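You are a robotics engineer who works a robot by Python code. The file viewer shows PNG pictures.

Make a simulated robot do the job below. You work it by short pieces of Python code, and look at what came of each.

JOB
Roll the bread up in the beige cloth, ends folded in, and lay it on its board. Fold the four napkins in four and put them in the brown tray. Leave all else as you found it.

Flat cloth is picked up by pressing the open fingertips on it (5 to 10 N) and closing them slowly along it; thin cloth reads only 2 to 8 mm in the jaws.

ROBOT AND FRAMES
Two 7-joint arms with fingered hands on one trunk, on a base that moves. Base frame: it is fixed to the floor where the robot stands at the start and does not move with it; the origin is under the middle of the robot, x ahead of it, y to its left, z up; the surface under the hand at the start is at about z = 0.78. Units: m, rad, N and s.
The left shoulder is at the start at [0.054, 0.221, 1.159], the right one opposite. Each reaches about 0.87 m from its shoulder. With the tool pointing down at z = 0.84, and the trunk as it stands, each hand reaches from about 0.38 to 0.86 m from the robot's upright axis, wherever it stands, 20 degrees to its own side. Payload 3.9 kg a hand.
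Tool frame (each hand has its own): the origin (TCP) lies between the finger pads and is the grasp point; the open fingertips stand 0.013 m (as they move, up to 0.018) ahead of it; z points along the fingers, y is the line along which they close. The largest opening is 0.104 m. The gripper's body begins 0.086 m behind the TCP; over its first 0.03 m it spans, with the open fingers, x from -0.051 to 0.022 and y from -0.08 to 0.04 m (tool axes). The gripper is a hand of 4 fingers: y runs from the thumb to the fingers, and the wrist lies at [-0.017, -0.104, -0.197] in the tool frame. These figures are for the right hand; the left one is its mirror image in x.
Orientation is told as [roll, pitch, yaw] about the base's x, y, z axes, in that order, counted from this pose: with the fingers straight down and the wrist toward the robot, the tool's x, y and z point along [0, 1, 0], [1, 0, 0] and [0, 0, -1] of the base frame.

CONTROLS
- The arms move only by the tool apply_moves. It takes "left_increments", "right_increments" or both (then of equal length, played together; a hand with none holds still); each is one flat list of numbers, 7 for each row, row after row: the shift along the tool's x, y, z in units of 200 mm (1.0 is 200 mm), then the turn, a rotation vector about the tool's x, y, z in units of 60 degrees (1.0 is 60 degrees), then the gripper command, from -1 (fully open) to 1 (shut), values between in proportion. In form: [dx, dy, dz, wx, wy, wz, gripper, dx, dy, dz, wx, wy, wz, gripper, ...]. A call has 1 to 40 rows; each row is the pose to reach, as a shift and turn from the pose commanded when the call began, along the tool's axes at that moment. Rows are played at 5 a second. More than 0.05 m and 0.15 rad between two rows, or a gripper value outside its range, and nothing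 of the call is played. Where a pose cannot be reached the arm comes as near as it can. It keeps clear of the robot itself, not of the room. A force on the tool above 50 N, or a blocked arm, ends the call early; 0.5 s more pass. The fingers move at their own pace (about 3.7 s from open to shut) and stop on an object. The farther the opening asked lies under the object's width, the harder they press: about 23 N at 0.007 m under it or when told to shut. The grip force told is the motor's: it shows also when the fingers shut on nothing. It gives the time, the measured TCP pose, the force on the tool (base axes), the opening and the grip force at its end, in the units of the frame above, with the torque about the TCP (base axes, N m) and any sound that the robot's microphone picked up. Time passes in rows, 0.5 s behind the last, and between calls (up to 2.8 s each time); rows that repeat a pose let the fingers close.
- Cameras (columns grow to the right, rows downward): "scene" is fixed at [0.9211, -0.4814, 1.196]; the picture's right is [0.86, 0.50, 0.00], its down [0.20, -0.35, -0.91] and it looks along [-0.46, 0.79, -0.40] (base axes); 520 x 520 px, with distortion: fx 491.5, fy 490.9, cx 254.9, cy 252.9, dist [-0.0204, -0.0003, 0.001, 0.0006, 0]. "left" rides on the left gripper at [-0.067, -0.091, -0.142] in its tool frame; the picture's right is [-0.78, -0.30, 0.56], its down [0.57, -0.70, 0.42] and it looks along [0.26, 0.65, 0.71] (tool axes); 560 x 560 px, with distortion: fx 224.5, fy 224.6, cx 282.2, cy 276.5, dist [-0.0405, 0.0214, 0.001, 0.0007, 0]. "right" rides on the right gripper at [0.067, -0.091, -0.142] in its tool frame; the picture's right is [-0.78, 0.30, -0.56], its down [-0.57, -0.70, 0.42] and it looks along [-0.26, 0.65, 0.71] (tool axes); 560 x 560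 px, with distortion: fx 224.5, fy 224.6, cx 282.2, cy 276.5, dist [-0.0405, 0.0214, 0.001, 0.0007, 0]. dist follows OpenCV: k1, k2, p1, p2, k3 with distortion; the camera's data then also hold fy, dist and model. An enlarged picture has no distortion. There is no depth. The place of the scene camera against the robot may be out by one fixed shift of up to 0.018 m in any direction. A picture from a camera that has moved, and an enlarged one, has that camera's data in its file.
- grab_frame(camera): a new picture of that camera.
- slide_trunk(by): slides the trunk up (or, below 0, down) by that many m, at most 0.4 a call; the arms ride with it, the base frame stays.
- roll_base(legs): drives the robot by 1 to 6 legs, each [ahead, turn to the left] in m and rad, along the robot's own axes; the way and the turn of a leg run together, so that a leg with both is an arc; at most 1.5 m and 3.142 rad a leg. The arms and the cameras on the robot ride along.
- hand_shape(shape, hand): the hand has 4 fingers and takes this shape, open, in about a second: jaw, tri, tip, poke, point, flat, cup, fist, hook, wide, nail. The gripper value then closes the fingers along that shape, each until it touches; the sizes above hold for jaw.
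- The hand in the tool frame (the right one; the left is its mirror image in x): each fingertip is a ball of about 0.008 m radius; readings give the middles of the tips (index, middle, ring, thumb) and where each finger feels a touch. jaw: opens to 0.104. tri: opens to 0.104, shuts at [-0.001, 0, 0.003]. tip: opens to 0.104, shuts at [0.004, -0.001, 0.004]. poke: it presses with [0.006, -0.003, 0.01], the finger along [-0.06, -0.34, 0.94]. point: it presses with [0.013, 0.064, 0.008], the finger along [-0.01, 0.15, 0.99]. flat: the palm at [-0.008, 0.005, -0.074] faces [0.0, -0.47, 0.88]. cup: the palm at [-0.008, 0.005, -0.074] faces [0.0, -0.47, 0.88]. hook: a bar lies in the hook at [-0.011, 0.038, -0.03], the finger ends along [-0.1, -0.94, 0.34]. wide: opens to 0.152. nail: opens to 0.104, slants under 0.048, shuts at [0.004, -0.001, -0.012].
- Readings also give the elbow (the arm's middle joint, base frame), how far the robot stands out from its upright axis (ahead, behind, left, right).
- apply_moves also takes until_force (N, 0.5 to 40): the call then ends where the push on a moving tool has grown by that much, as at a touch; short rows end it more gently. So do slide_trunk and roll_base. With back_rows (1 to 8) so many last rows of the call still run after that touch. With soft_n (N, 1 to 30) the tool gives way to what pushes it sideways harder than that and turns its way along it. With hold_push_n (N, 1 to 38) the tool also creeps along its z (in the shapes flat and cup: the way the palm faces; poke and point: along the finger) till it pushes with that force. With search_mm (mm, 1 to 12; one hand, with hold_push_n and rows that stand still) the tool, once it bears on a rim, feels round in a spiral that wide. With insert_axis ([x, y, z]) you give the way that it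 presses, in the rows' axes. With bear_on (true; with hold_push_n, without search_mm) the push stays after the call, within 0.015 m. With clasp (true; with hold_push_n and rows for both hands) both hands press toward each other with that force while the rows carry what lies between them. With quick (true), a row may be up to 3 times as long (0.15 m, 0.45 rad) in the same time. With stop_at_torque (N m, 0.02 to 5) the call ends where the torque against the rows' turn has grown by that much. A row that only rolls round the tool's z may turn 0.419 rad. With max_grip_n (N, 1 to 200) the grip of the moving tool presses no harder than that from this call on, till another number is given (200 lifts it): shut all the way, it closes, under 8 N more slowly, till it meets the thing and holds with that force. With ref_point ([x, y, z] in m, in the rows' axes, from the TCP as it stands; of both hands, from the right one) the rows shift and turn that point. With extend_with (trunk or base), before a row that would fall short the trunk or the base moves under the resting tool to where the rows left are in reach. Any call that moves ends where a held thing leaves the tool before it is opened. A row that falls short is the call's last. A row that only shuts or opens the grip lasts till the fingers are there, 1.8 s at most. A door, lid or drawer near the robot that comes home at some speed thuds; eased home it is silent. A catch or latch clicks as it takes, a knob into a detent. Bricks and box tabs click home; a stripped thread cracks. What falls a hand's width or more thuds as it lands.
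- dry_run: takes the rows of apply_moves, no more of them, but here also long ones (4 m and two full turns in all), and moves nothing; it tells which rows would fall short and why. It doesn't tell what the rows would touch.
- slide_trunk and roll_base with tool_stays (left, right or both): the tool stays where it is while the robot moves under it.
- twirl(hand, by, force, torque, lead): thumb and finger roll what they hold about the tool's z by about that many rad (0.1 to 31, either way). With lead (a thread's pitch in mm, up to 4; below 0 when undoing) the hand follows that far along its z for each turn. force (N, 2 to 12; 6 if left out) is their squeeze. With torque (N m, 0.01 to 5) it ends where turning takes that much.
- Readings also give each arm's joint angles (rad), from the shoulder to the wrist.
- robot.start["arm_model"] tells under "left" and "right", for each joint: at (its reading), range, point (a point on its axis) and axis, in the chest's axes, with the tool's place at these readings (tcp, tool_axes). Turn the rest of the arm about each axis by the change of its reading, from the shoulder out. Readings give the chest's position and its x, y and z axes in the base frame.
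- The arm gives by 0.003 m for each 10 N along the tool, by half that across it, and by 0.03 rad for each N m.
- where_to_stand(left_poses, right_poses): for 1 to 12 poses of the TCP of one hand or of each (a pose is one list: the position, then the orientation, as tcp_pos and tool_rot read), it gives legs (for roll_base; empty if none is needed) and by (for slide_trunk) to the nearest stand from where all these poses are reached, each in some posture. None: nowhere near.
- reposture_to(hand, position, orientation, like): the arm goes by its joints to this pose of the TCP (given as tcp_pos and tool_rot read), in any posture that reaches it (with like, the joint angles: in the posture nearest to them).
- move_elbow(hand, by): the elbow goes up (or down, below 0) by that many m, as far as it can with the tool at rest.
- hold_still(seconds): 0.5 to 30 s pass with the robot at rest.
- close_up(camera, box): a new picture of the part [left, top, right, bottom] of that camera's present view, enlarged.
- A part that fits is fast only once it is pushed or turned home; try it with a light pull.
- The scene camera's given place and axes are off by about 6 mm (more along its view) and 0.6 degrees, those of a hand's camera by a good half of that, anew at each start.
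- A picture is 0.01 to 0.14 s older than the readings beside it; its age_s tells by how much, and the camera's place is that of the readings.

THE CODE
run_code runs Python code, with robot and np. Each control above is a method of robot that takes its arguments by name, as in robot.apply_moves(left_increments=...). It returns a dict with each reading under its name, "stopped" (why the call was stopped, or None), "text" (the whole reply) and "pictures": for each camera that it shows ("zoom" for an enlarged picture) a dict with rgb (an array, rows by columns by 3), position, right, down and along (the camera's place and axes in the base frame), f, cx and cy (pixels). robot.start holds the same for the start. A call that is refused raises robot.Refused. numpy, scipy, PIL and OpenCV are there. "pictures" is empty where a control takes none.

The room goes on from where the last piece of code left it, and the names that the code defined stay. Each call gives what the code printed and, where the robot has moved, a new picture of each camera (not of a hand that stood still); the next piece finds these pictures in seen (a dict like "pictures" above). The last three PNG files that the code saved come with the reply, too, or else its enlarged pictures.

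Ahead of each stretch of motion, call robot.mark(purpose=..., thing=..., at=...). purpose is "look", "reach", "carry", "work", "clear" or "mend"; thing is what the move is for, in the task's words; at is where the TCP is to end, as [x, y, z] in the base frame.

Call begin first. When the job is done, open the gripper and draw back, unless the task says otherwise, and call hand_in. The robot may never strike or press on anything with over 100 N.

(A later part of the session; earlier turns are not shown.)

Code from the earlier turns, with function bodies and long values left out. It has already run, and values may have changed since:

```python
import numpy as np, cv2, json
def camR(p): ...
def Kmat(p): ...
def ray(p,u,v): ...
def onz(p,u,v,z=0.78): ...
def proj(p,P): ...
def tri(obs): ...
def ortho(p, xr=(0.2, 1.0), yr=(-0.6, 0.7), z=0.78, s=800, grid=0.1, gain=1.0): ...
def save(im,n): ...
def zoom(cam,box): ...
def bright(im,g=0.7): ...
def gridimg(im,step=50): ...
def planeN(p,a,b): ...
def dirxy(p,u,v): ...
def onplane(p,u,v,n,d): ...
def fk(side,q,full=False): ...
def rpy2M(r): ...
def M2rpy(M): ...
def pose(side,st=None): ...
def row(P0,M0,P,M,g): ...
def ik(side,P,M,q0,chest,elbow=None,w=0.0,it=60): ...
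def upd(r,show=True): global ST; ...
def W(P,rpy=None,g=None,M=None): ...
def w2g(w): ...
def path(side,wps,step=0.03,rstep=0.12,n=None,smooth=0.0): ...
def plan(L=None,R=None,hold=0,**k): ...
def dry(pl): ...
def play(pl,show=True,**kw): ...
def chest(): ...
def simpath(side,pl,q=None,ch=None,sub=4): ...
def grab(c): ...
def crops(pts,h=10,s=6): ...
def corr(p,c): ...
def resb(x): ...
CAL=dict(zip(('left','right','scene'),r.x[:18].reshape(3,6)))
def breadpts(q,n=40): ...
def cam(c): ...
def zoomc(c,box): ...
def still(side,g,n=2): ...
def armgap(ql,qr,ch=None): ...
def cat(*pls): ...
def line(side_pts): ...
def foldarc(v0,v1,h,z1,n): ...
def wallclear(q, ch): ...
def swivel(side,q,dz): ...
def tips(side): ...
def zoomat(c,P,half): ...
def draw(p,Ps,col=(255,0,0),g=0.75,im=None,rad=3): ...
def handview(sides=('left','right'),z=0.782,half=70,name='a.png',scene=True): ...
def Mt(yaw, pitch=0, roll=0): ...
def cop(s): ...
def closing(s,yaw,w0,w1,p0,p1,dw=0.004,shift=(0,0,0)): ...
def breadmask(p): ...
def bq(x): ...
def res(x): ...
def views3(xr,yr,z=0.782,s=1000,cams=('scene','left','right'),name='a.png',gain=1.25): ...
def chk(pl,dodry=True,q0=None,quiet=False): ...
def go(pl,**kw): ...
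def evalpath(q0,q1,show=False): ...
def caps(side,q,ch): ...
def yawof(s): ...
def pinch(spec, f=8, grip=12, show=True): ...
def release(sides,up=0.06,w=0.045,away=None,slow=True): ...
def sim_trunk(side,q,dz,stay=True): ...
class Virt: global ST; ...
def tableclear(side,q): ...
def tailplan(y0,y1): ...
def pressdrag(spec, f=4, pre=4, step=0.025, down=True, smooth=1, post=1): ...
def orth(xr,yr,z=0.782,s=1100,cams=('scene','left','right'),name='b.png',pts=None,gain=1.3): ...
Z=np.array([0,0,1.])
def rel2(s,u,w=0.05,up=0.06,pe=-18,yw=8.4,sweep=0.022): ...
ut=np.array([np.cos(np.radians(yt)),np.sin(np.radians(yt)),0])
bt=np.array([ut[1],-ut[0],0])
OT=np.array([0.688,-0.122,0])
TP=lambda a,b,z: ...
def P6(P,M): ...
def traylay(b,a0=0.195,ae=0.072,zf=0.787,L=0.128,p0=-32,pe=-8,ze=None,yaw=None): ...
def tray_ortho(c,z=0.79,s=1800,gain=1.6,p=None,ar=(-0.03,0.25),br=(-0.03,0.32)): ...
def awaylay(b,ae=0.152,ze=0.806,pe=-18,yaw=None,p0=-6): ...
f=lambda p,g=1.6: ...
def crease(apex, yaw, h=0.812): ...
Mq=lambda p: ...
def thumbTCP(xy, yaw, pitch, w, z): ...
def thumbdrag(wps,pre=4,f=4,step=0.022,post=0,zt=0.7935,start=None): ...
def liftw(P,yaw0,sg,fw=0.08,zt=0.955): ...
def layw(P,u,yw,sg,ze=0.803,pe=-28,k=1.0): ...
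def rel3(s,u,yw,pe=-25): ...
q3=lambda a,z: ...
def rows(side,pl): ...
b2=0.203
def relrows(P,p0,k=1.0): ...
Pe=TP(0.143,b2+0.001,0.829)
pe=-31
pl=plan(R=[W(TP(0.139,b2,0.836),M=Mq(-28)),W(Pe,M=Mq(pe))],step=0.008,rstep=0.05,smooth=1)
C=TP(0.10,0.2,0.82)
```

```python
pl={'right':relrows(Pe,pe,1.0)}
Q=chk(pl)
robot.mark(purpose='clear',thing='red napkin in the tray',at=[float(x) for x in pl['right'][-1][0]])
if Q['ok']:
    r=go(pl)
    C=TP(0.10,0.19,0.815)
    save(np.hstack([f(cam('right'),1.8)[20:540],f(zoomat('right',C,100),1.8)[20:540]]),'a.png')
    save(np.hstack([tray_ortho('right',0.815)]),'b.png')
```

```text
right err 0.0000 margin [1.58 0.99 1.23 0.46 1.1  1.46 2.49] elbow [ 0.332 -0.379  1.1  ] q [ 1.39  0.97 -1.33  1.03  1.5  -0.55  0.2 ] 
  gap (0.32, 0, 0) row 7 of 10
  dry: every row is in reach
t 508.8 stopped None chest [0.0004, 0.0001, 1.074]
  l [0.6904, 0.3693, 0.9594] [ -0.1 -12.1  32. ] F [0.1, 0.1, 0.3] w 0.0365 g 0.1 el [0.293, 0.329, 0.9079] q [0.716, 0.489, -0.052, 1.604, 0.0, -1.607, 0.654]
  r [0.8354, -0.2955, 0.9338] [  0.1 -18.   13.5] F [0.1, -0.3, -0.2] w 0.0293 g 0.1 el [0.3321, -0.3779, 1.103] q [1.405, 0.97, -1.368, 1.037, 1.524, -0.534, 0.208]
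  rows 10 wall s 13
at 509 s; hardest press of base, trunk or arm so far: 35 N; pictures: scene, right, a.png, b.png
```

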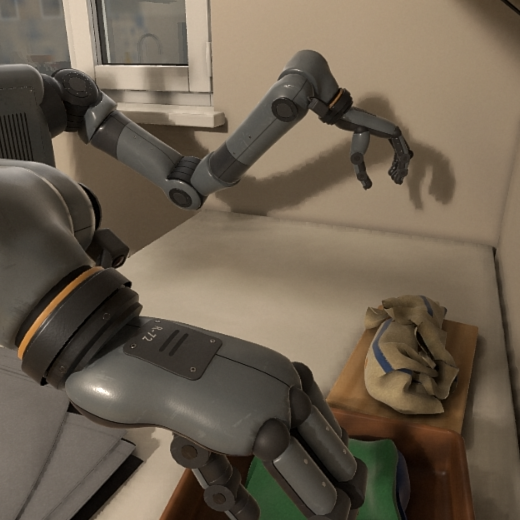

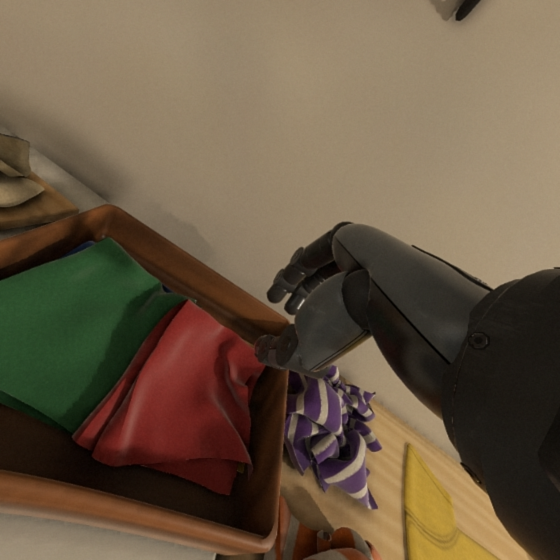

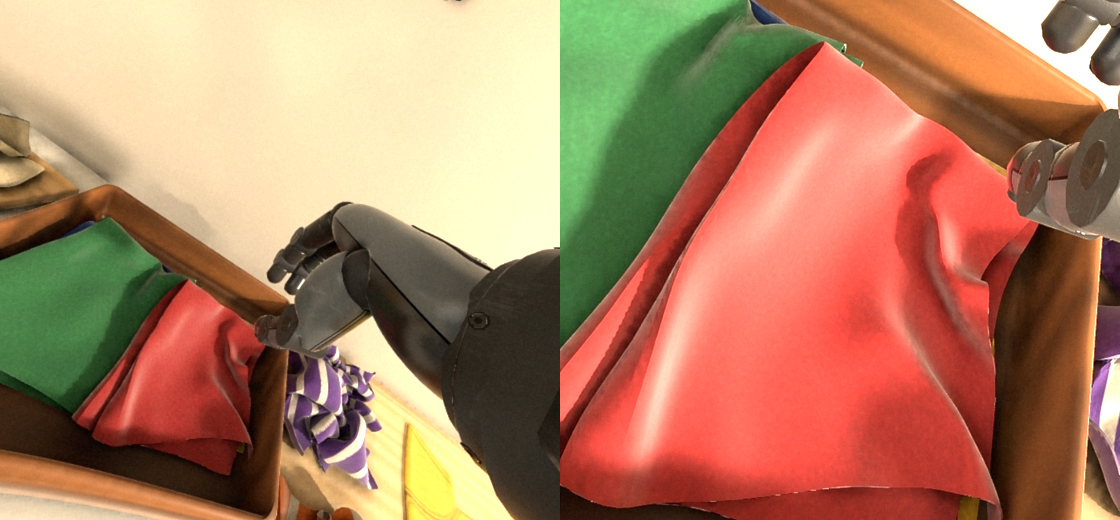

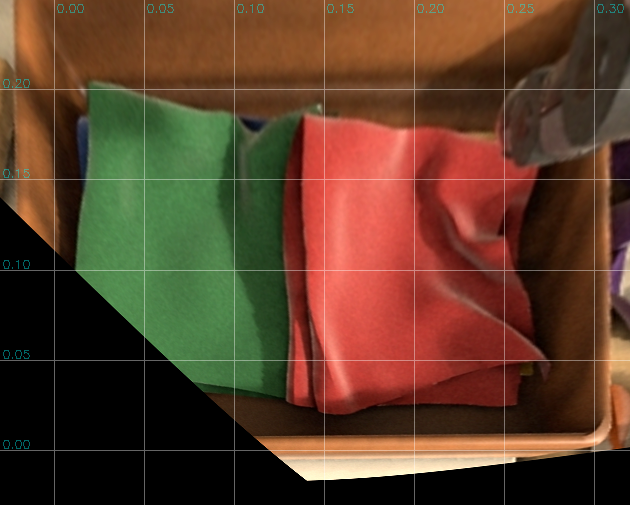

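```python
pA=zoomat('right',TP(0.11,0.235,0.815),48)
pB=zoomat('right',TP(0.05,0.2,0.81),85)
save(np.hstack([f(pA,2.0),f(pB,2.0)]),'a.png')
print(np.array(pA['position'])-OT, ut, bt)
```

```text
[ 0.0053 -0.1394  1.0426] [0.9724 0.2334 0.    ] [ 0.2334 -0.9724  0.    ]
at 509 s; hardest press of base, trunk or arm so far: 35 N; pictures: a.png
```

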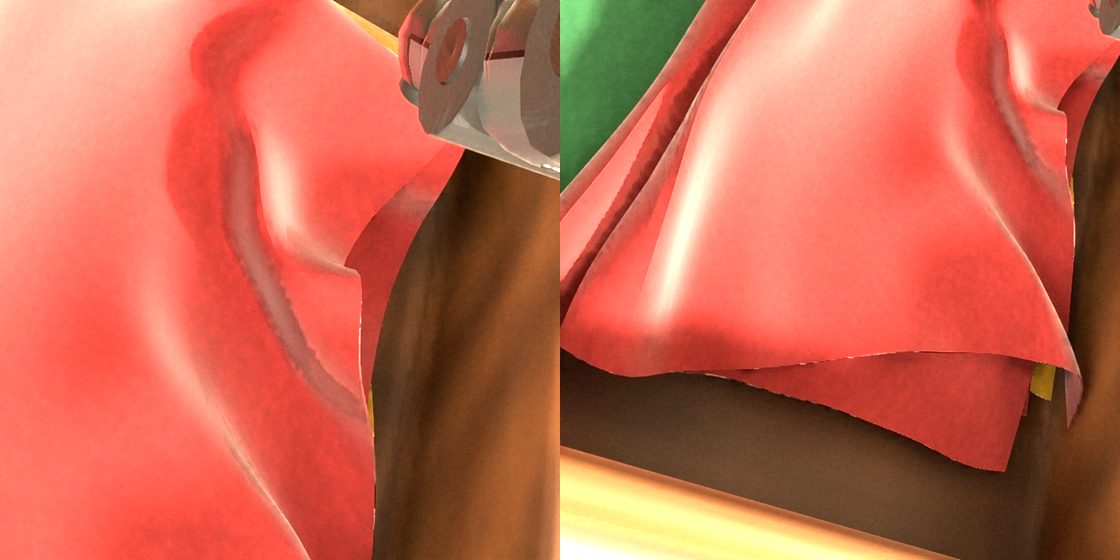

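```python
PL,ML=pose('left')
pl=plan(L=[W(PL+[-0.01,0,0.03],M=ML,g=-1)],R=[W([0.76,-0.27,0.975],M=Mt(15,-12),g=0.0),W([0.60,-0.20,1.0],M=Mt(20,-8),g=-1)],step=0.02,smooth=1)
Q=chk(pl); print(tableclear('left',Q['left'][-1]))
robot.mark(purpose='clear',thing='brown tray with the four napkins',at=[0.60,-0.20,1.0])
if Q['ok']:
    r=go(pl)
    save(np.hstack([f(zoomat('right',TP(0.10,0.14,0.81),70),1.9),f(zoomat('right',[0.82,0.10,0.83],70),1.6)]),'a.png')
    save(np.hstack([tray_ortho('right',0.815)]),'b.png')
    save(np.hstack([f(cam('scene'),1.3),f(zoomc('scene',[230,270,480,520]),1.5)]),'c.png')
```

```text
left err 0.0000 margin [1.87 0.89 2.51 0.88 2.85 0.33 2.35] elbow [0.3   0.331 0.919] q [ 0.75  0.5  -0.04  1.64  0.02 -1.68  0.63] wall,sill [0.127 0.094]
  right err 0.0000 margin [1.45 0.99 1.17 0.36 1.38 1.17 2.25] elbow [ 0.202 -0.474  1.173] q [ 1.52  1.58 -1.36  2.16  1.33 -0.84  0.75] 
  gap (0.319, 0, 0) row 3 of 14
  dry: every row is in reach
0.057
t 512.8 stopped None chest [0.0005, 0.0002, 1.074]
  l [0.6798, 0.37, 0.9903] [ -0.2 -12.1  32. ] F [-0.6, 0.0, 0.3] w 0.0994 g 0.0 el [0.301, 0.331, 0.919] q [0.756, 0.503, -0.033, 1.639, 0.016, -1.681, 0.628]
  r [0.6006, -0.2003, 1.001] [-0.1 -7.9 19.8] F [0.1, -0.2, 0.0] w 0.104 g 0.0 el [0.202, -0.473, 1.173] q [1.522, 1.574, -1.356, 2.152, 1.333, -0.846, 0.754]
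  rows 14 wall s 4
at 513 s; hardest press of base, trunk or arm so far: 35 N; pictures: scene, right, left, a.png, b.png, c.png
```

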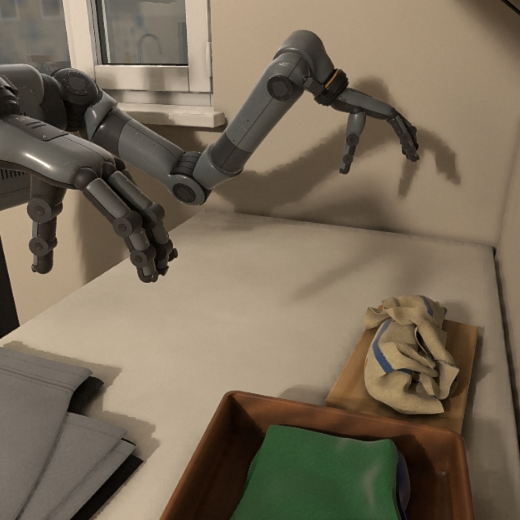

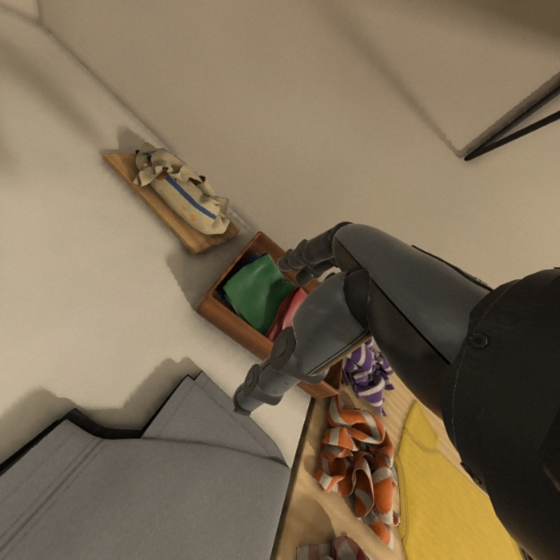

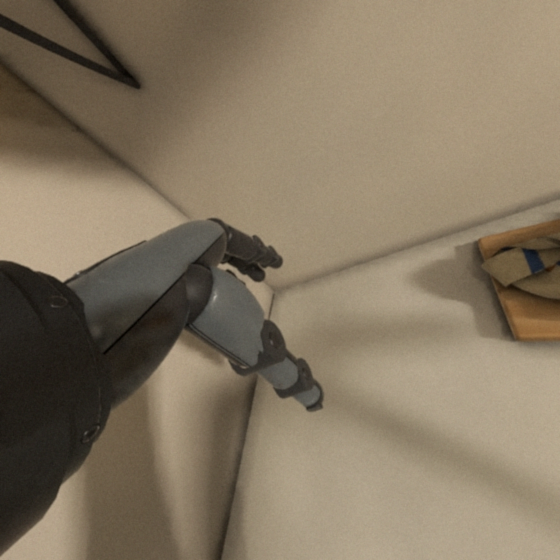

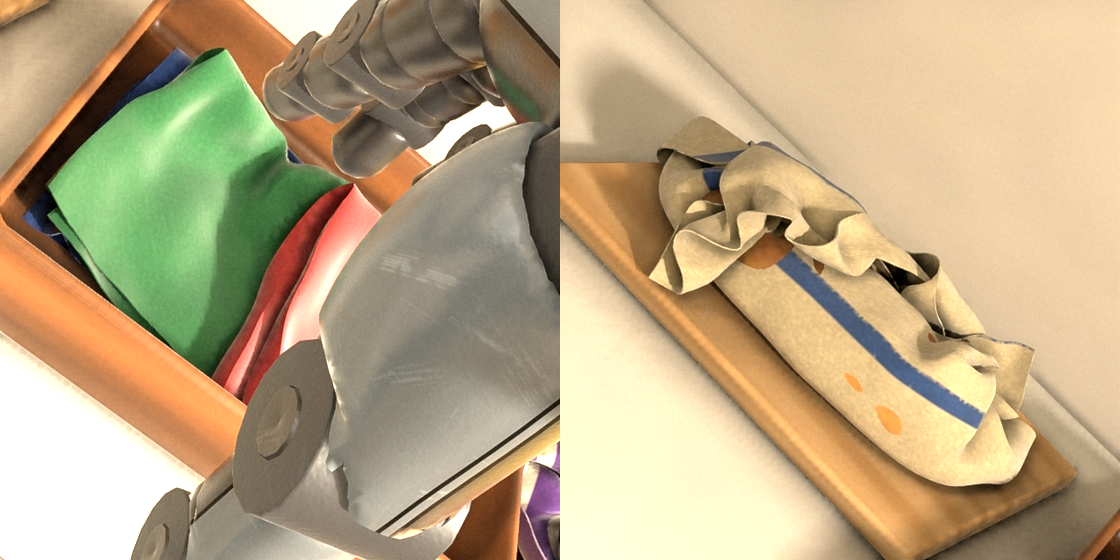

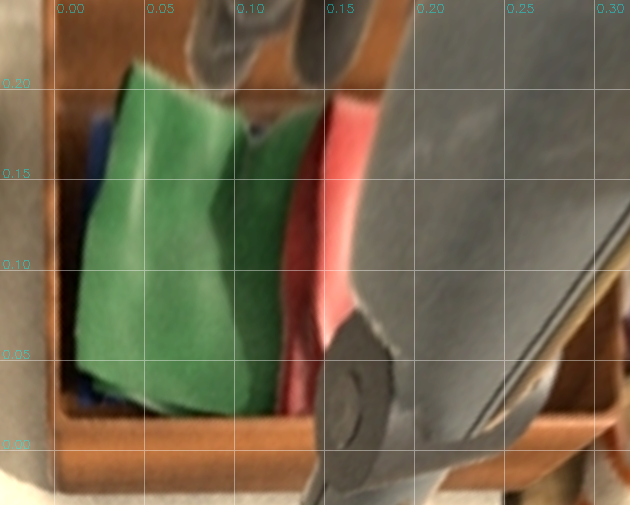

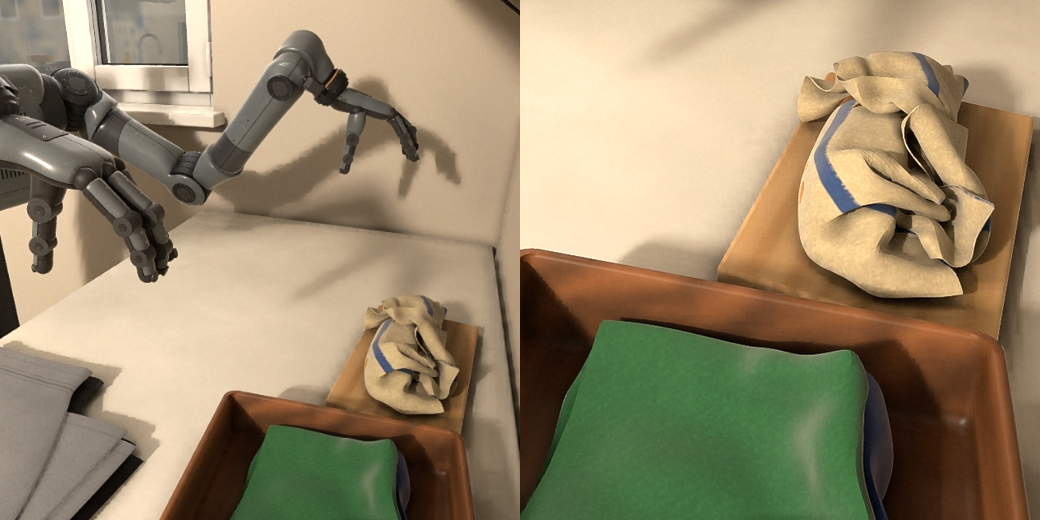

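```python
s0=robot.start['pictures']; print(list(s0.keys()))
a0=s0['scene']['rgb']; a1=grab('scene')['rgb']
save(np.hstack([np.clip(a0*1.3,0,255).astype(np.uint8),np.clip(a1*1.3,0,255).astype(np.uint8),np.clip((a0*0.5+a1*0.5)*1.3,0,255).astype(np.uint8)]),'a.png')
p0=corr(s0['right'],CAL['right']); p1=cam('right')
save(np.hstack([ortho(p_,xr=(0.2,1.0),yr=(-0.75,0.05),z=0.76,s=700,grid=0.1,gain=1.5) for p_ in(p0,p1)]),'b.png')
```

```text
['scene', 'right', 'left']
at 513 s; hardest press of base, trunk or arm so far: 35 N; pictures: a.png, b.png
```

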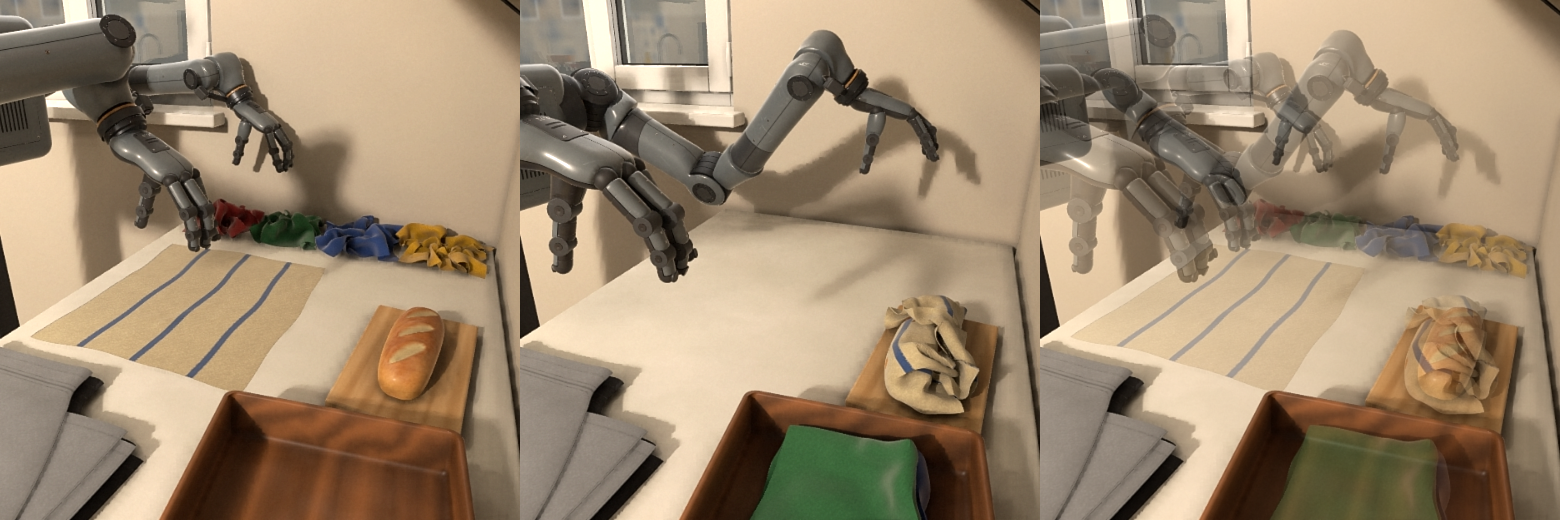

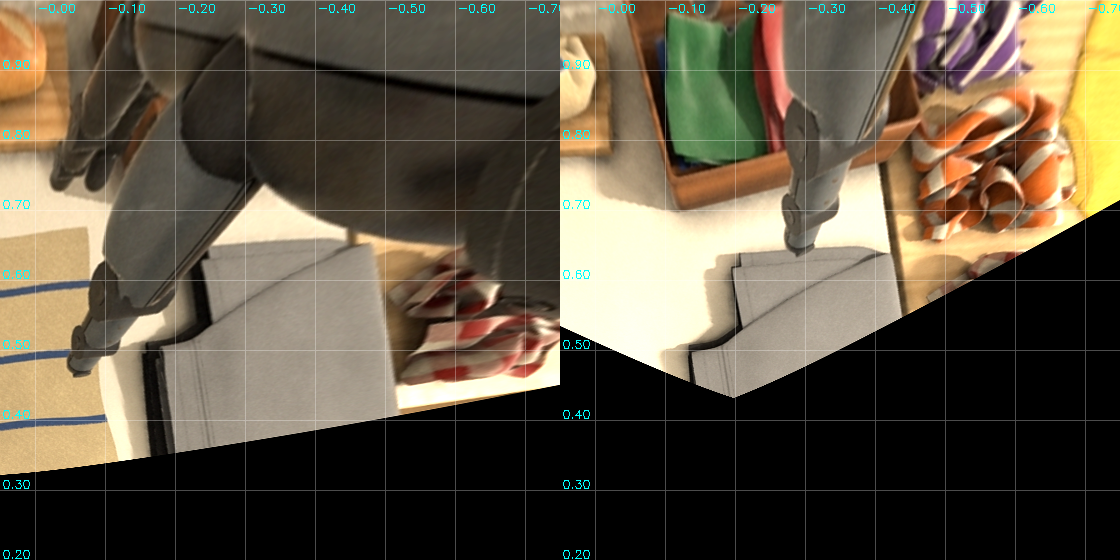

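Request:
hand_in()

```text
Handed in.
```

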